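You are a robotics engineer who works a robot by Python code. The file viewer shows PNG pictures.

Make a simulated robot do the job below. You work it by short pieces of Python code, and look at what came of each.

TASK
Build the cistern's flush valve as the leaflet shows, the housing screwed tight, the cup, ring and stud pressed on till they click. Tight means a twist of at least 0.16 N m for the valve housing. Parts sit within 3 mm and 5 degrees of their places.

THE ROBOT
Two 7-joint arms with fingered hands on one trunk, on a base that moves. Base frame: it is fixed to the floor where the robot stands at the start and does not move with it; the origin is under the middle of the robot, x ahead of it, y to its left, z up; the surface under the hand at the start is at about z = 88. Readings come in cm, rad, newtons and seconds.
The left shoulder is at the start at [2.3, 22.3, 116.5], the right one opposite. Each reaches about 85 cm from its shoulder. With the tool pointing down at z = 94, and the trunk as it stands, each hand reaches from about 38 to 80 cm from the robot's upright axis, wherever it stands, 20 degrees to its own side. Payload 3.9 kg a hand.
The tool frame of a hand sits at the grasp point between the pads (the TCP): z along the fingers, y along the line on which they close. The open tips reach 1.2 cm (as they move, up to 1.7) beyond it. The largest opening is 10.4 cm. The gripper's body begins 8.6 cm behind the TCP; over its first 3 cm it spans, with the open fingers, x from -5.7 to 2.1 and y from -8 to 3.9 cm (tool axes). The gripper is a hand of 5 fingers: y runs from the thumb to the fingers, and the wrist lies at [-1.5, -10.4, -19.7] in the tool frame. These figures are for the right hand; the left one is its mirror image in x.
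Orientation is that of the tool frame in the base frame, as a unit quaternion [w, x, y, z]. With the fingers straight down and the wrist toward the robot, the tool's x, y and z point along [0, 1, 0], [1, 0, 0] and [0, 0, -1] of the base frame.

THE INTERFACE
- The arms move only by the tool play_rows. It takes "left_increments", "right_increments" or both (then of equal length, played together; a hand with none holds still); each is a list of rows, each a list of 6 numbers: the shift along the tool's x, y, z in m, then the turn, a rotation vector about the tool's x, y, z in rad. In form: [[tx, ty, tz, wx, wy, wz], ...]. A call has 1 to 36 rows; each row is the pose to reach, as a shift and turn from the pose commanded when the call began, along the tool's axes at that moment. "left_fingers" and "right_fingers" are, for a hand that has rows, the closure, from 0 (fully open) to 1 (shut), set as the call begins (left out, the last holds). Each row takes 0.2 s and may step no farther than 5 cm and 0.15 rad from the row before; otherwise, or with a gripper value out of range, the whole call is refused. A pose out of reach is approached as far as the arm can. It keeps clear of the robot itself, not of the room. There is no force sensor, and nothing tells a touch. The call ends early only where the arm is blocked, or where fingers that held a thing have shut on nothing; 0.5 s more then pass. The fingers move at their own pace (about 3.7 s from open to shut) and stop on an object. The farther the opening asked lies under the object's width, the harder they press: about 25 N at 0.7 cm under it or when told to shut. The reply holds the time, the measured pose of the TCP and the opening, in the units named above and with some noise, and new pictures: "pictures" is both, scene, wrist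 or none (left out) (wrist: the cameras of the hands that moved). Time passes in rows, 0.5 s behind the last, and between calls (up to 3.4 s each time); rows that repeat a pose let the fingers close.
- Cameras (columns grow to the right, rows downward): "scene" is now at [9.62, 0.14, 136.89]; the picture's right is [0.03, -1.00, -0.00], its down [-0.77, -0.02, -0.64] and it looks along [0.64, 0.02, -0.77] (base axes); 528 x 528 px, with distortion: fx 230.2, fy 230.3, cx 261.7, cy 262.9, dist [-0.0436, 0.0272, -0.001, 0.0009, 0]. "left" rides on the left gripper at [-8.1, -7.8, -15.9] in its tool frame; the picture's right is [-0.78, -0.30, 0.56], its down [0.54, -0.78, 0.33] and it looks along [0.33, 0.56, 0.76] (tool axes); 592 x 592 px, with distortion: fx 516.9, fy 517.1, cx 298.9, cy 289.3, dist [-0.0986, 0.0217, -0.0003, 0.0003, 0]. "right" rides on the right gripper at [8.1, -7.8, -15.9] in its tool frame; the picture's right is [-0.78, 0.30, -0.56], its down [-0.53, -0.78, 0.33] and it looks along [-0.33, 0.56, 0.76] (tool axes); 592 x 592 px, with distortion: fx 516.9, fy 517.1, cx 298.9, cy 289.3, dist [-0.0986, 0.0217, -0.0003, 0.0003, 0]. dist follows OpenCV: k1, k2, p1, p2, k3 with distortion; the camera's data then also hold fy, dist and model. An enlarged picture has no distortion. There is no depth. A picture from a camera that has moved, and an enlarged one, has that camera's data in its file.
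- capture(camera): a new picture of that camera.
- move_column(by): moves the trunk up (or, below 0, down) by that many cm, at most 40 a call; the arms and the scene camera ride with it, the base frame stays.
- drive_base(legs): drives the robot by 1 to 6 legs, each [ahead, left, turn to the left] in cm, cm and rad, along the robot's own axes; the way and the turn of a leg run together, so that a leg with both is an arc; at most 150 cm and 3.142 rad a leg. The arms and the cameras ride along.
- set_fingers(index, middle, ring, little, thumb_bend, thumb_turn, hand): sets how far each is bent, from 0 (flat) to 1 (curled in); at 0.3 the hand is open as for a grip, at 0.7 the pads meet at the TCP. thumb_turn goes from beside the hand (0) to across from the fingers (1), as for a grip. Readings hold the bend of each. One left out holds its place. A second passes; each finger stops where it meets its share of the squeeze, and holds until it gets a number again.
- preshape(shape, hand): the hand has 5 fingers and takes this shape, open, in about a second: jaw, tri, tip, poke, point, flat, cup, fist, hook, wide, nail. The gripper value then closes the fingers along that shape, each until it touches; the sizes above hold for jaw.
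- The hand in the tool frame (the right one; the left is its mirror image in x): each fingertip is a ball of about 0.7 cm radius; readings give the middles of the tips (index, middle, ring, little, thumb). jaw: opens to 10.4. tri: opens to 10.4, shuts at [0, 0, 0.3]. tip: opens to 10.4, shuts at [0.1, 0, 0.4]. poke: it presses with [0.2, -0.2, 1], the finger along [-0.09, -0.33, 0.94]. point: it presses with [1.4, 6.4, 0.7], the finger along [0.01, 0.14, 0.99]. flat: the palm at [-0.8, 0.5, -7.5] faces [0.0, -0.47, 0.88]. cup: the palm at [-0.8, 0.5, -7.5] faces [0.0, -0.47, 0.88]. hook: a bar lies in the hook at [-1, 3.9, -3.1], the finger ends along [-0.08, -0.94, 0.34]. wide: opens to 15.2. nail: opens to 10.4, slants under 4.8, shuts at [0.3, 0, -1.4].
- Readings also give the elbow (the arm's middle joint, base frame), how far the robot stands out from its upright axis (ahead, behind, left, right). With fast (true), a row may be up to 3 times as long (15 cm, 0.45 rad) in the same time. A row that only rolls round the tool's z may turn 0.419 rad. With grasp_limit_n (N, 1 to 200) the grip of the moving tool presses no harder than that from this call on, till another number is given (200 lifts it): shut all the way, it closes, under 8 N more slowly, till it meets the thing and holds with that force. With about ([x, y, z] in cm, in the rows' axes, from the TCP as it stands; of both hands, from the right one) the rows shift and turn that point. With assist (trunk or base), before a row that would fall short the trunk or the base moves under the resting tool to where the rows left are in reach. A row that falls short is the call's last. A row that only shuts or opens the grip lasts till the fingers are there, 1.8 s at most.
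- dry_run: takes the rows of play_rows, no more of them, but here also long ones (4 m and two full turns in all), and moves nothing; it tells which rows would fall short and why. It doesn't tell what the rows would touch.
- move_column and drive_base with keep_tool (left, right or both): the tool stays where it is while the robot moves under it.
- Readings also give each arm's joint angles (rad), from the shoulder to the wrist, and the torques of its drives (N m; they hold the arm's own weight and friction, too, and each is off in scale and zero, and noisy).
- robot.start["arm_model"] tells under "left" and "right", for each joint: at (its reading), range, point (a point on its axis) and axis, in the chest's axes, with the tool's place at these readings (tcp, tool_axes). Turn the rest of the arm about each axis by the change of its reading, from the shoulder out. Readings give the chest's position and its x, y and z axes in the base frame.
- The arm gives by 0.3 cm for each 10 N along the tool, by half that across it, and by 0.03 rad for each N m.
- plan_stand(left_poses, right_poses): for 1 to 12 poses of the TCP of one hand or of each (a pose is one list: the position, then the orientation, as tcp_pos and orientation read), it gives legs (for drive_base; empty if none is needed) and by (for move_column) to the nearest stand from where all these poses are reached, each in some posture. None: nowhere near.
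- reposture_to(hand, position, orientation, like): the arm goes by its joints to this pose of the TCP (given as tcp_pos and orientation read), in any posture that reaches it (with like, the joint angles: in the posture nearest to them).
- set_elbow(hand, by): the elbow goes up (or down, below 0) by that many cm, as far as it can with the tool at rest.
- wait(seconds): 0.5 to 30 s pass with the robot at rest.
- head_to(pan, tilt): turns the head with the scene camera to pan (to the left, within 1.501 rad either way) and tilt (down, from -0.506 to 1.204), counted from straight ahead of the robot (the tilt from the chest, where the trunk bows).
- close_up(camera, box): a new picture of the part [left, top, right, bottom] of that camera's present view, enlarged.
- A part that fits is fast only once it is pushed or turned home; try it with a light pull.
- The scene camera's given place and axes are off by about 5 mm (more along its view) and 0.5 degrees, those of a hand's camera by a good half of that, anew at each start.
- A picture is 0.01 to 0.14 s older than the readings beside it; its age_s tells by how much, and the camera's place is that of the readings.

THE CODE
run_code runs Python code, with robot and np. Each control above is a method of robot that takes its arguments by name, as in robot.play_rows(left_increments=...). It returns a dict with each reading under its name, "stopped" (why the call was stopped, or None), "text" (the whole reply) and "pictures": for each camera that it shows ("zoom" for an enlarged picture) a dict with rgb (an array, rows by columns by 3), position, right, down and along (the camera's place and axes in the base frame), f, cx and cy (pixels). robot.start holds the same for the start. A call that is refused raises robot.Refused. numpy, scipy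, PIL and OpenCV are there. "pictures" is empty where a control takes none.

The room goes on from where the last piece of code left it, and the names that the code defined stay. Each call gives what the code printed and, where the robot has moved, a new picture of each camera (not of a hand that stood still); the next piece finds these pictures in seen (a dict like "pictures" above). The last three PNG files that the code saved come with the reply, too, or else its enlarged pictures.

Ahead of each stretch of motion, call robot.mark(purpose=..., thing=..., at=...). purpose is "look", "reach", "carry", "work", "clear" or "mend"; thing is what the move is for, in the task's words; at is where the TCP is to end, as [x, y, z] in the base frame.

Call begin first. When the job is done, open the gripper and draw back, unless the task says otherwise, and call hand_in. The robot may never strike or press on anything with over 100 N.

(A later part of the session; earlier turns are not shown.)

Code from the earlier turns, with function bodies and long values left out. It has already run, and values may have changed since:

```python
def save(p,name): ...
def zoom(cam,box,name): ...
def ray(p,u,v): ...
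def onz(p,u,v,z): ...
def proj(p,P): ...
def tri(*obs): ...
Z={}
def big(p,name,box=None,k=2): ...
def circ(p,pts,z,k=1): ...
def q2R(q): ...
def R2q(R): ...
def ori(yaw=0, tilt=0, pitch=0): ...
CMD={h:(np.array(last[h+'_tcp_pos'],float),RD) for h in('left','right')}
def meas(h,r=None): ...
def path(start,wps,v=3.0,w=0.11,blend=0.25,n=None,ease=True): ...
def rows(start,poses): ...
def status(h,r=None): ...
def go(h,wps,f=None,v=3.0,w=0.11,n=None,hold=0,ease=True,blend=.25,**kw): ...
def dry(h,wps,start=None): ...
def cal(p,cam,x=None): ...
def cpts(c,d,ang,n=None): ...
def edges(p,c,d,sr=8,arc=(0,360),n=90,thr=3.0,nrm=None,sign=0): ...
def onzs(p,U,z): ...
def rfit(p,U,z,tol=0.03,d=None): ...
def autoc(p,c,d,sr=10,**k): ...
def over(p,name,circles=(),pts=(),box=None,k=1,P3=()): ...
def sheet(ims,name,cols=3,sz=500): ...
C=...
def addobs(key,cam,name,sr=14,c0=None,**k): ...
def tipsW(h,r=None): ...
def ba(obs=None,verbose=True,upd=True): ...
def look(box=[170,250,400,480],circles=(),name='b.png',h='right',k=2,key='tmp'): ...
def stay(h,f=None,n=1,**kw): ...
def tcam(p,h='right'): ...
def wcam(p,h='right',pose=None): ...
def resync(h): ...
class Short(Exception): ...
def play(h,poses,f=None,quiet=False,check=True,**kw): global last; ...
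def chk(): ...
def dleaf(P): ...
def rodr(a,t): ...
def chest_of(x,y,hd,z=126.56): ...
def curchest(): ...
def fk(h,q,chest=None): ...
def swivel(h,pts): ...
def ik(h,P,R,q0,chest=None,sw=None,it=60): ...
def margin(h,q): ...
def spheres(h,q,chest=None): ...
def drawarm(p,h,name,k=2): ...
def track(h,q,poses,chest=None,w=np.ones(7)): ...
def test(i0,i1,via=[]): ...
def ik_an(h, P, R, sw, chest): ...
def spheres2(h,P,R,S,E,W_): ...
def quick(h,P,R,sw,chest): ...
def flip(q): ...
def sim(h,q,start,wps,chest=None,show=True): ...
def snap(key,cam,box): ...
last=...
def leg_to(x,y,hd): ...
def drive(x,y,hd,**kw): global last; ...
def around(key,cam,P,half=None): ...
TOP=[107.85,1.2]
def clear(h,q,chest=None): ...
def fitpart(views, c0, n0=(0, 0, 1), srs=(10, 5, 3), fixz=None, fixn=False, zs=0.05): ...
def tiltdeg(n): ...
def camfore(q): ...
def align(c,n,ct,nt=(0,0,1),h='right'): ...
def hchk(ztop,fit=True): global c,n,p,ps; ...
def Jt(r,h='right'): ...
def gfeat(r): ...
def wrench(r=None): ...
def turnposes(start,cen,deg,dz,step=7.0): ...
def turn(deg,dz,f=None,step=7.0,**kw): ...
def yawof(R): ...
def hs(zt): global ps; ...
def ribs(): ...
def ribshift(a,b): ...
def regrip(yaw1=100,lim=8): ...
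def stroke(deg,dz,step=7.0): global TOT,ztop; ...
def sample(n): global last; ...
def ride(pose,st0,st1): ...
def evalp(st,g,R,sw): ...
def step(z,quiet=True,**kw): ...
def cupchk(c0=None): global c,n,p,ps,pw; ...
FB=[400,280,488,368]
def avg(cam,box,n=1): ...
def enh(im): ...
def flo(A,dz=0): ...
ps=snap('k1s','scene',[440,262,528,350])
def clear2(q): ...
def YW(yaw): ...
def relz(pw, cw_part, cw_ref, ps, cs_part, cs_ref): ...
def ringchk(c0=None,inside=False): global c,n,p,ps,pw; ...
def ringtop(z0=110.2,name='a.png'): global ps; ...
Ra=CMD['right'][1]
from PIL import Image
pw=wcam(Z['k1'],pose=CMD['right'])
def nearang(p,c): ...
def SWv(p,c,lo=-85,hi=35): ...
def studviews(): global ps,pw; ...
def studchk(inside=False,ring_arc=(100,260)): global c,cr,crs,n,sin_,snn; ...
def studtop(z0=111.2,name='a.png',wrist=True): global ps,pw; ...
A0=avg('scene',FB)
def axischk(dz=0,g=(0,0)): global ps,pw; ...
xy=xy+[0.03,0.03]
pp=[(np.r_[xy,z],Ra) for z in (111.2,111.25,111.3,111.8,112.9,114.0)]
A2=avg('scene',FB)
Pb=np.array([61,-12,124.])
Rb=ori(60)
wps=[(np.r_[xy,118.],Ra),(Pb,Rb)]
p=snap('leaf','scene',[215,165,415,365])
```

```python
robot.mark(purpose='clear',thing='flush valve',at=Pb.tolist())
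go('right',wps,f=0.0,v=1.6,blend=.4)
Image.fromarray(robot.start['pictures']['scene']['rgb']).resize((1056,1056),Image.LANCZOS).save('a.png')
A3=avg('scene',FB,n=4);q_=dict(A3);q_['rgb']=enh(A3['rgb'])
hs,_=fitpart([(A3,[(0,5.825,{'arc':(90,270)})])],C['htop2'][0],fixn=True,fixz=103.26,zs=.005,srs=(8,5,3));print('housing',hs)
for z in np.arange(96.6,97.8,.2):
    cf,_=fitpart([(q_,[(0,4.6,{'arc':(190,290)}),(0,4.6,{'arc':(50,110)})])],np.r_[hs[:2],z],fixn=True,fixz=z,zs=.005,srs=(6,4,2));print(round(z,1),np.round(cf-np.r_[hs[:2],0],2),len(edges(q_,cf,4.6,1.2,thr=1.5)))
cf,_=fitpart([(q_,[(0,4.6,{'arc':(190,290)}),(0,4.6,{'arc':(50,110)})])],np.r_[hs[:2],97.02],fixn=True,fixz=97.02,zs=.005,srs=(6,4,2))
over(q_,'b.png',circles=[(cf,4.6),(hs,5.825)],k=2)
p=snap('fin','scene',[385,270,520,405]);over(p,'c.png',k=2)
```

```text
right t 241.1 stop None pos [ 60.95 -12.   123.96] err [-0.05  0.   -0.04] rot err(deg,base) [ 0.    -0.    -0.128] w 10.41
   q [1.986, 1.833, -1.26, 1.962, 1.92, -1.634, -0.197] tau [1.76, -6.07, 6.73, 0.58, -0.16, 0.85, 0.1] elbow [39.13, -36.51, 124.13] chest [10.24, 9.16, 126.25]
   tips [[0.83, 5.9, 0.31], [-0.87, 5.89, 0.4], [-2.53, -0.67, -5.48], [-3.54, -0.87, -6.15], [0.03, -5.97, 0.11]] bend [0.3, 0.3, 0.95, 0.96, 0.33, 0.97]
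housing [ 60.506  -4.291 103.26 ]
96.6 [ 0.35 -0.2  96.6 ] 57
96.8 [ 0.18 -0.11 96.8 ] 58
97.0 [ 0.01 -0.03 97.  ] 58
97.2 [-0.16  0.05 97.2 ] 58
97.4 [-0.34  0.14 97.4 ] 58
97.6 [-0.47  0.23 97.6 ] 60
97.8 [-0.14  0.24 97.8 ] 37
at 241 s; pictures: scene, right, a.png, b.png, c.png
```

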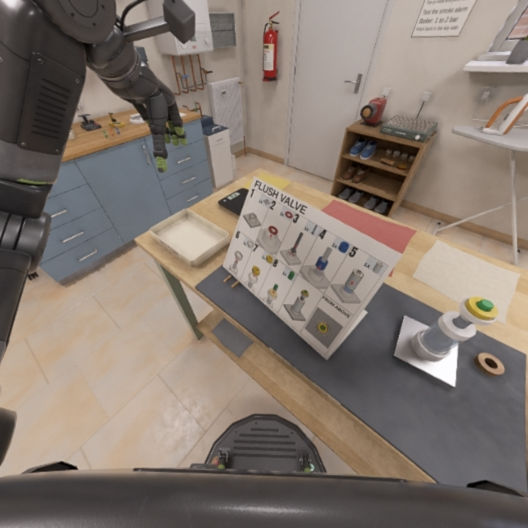

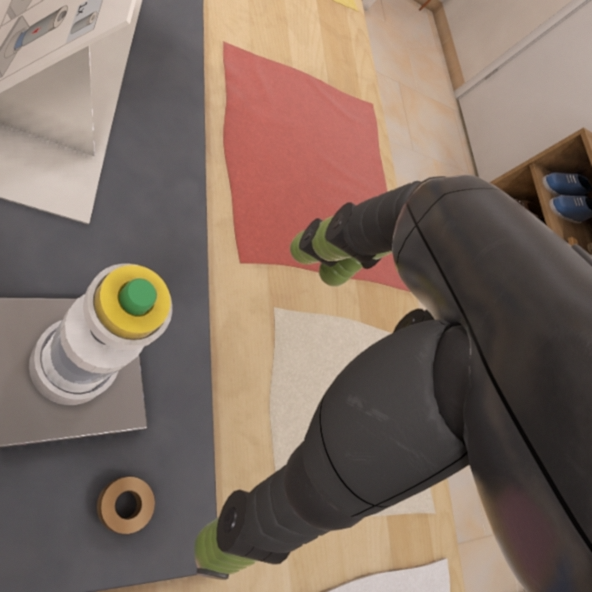

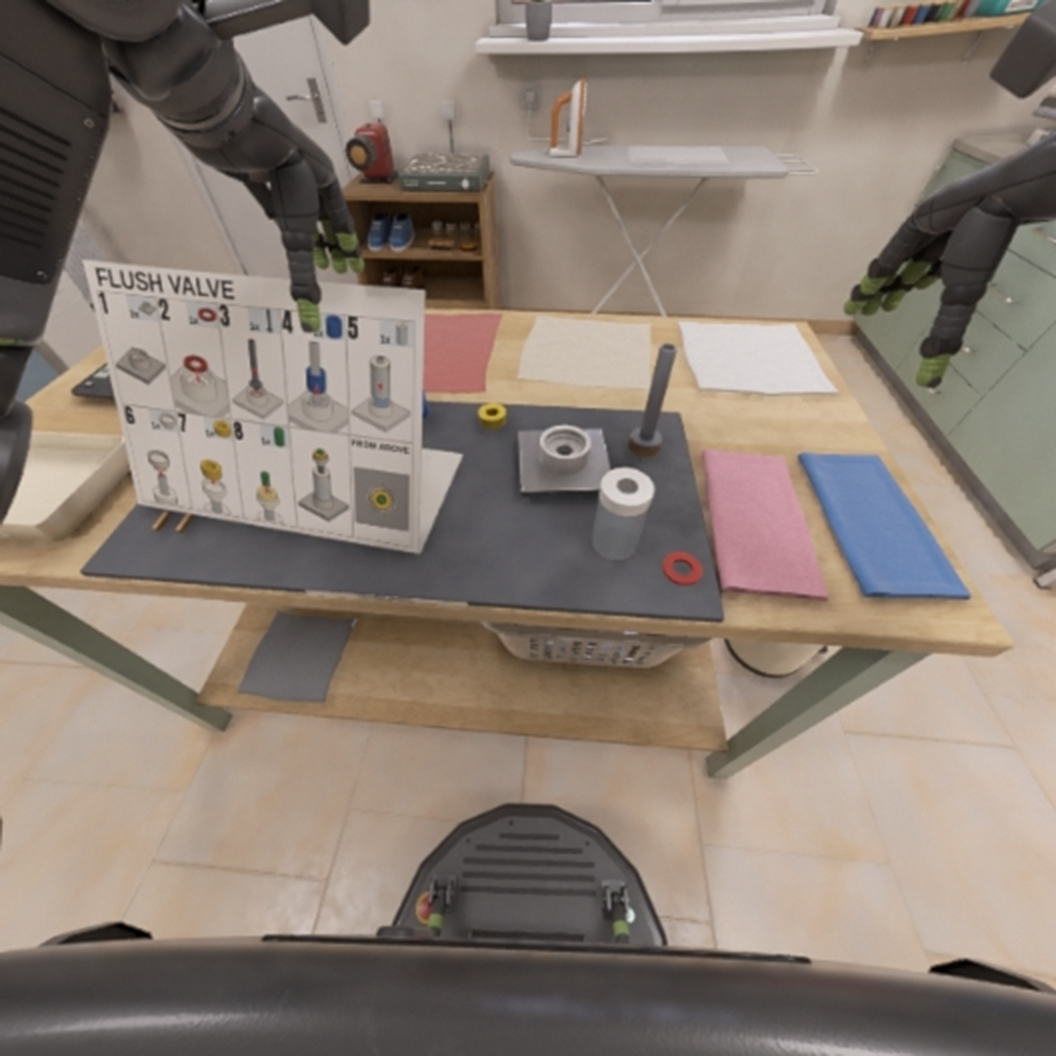

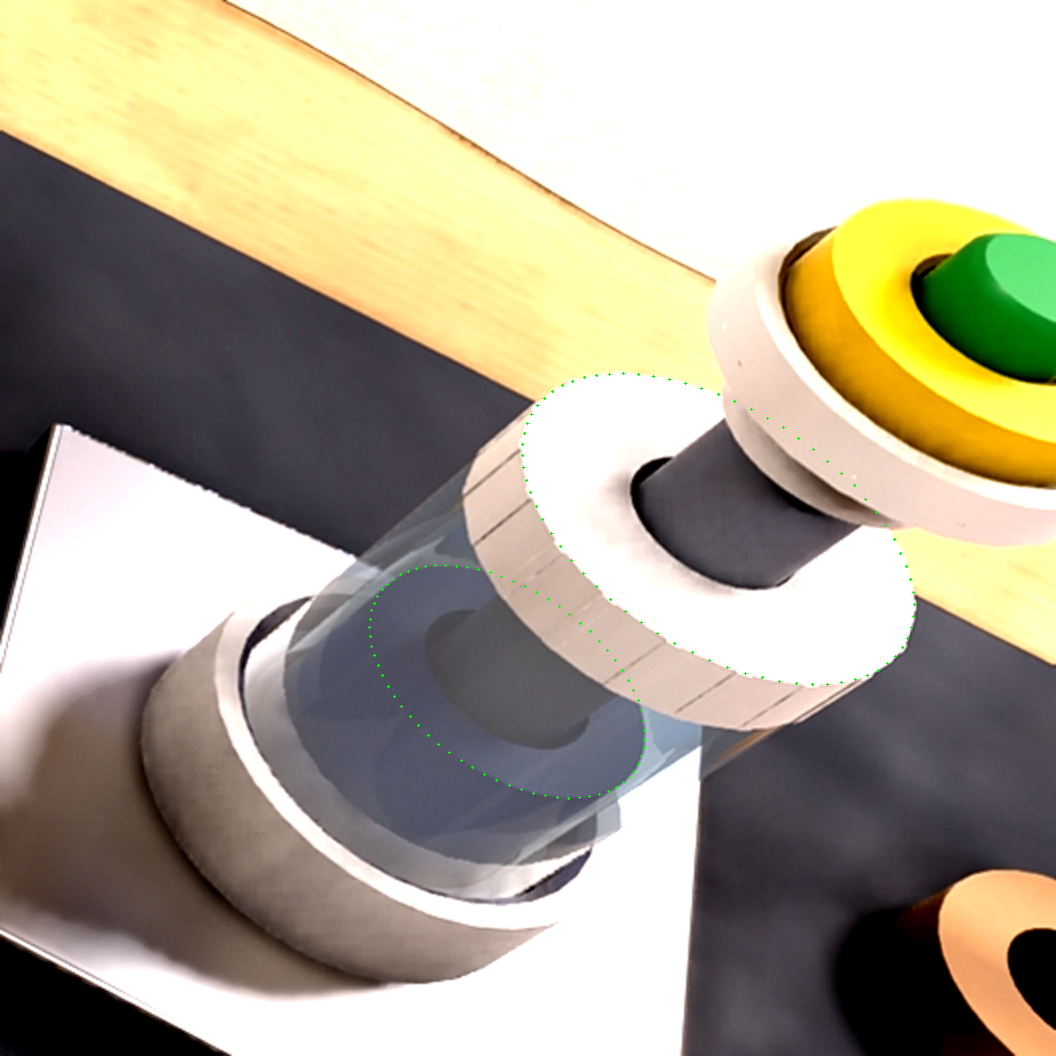

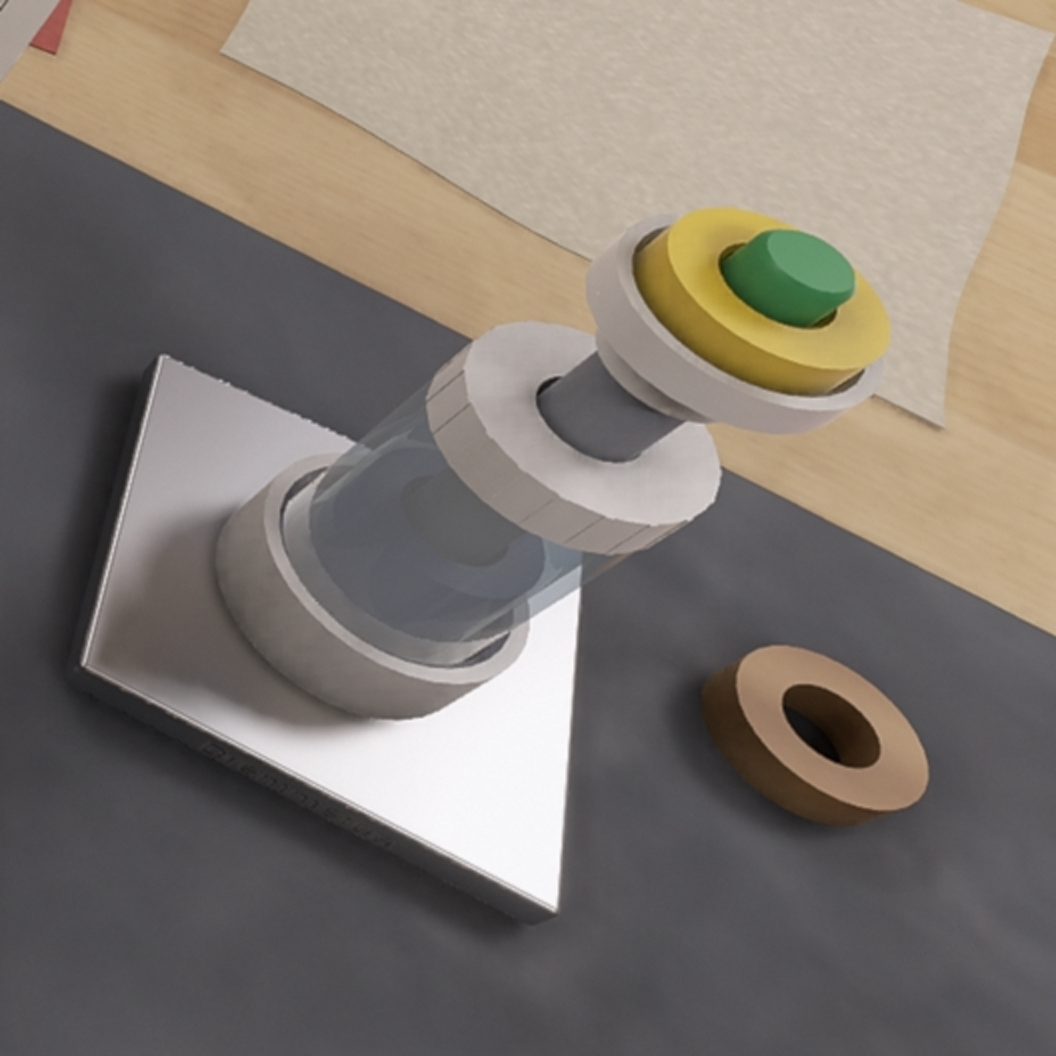

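Request:
hand_in()

```text
Handed in.
```

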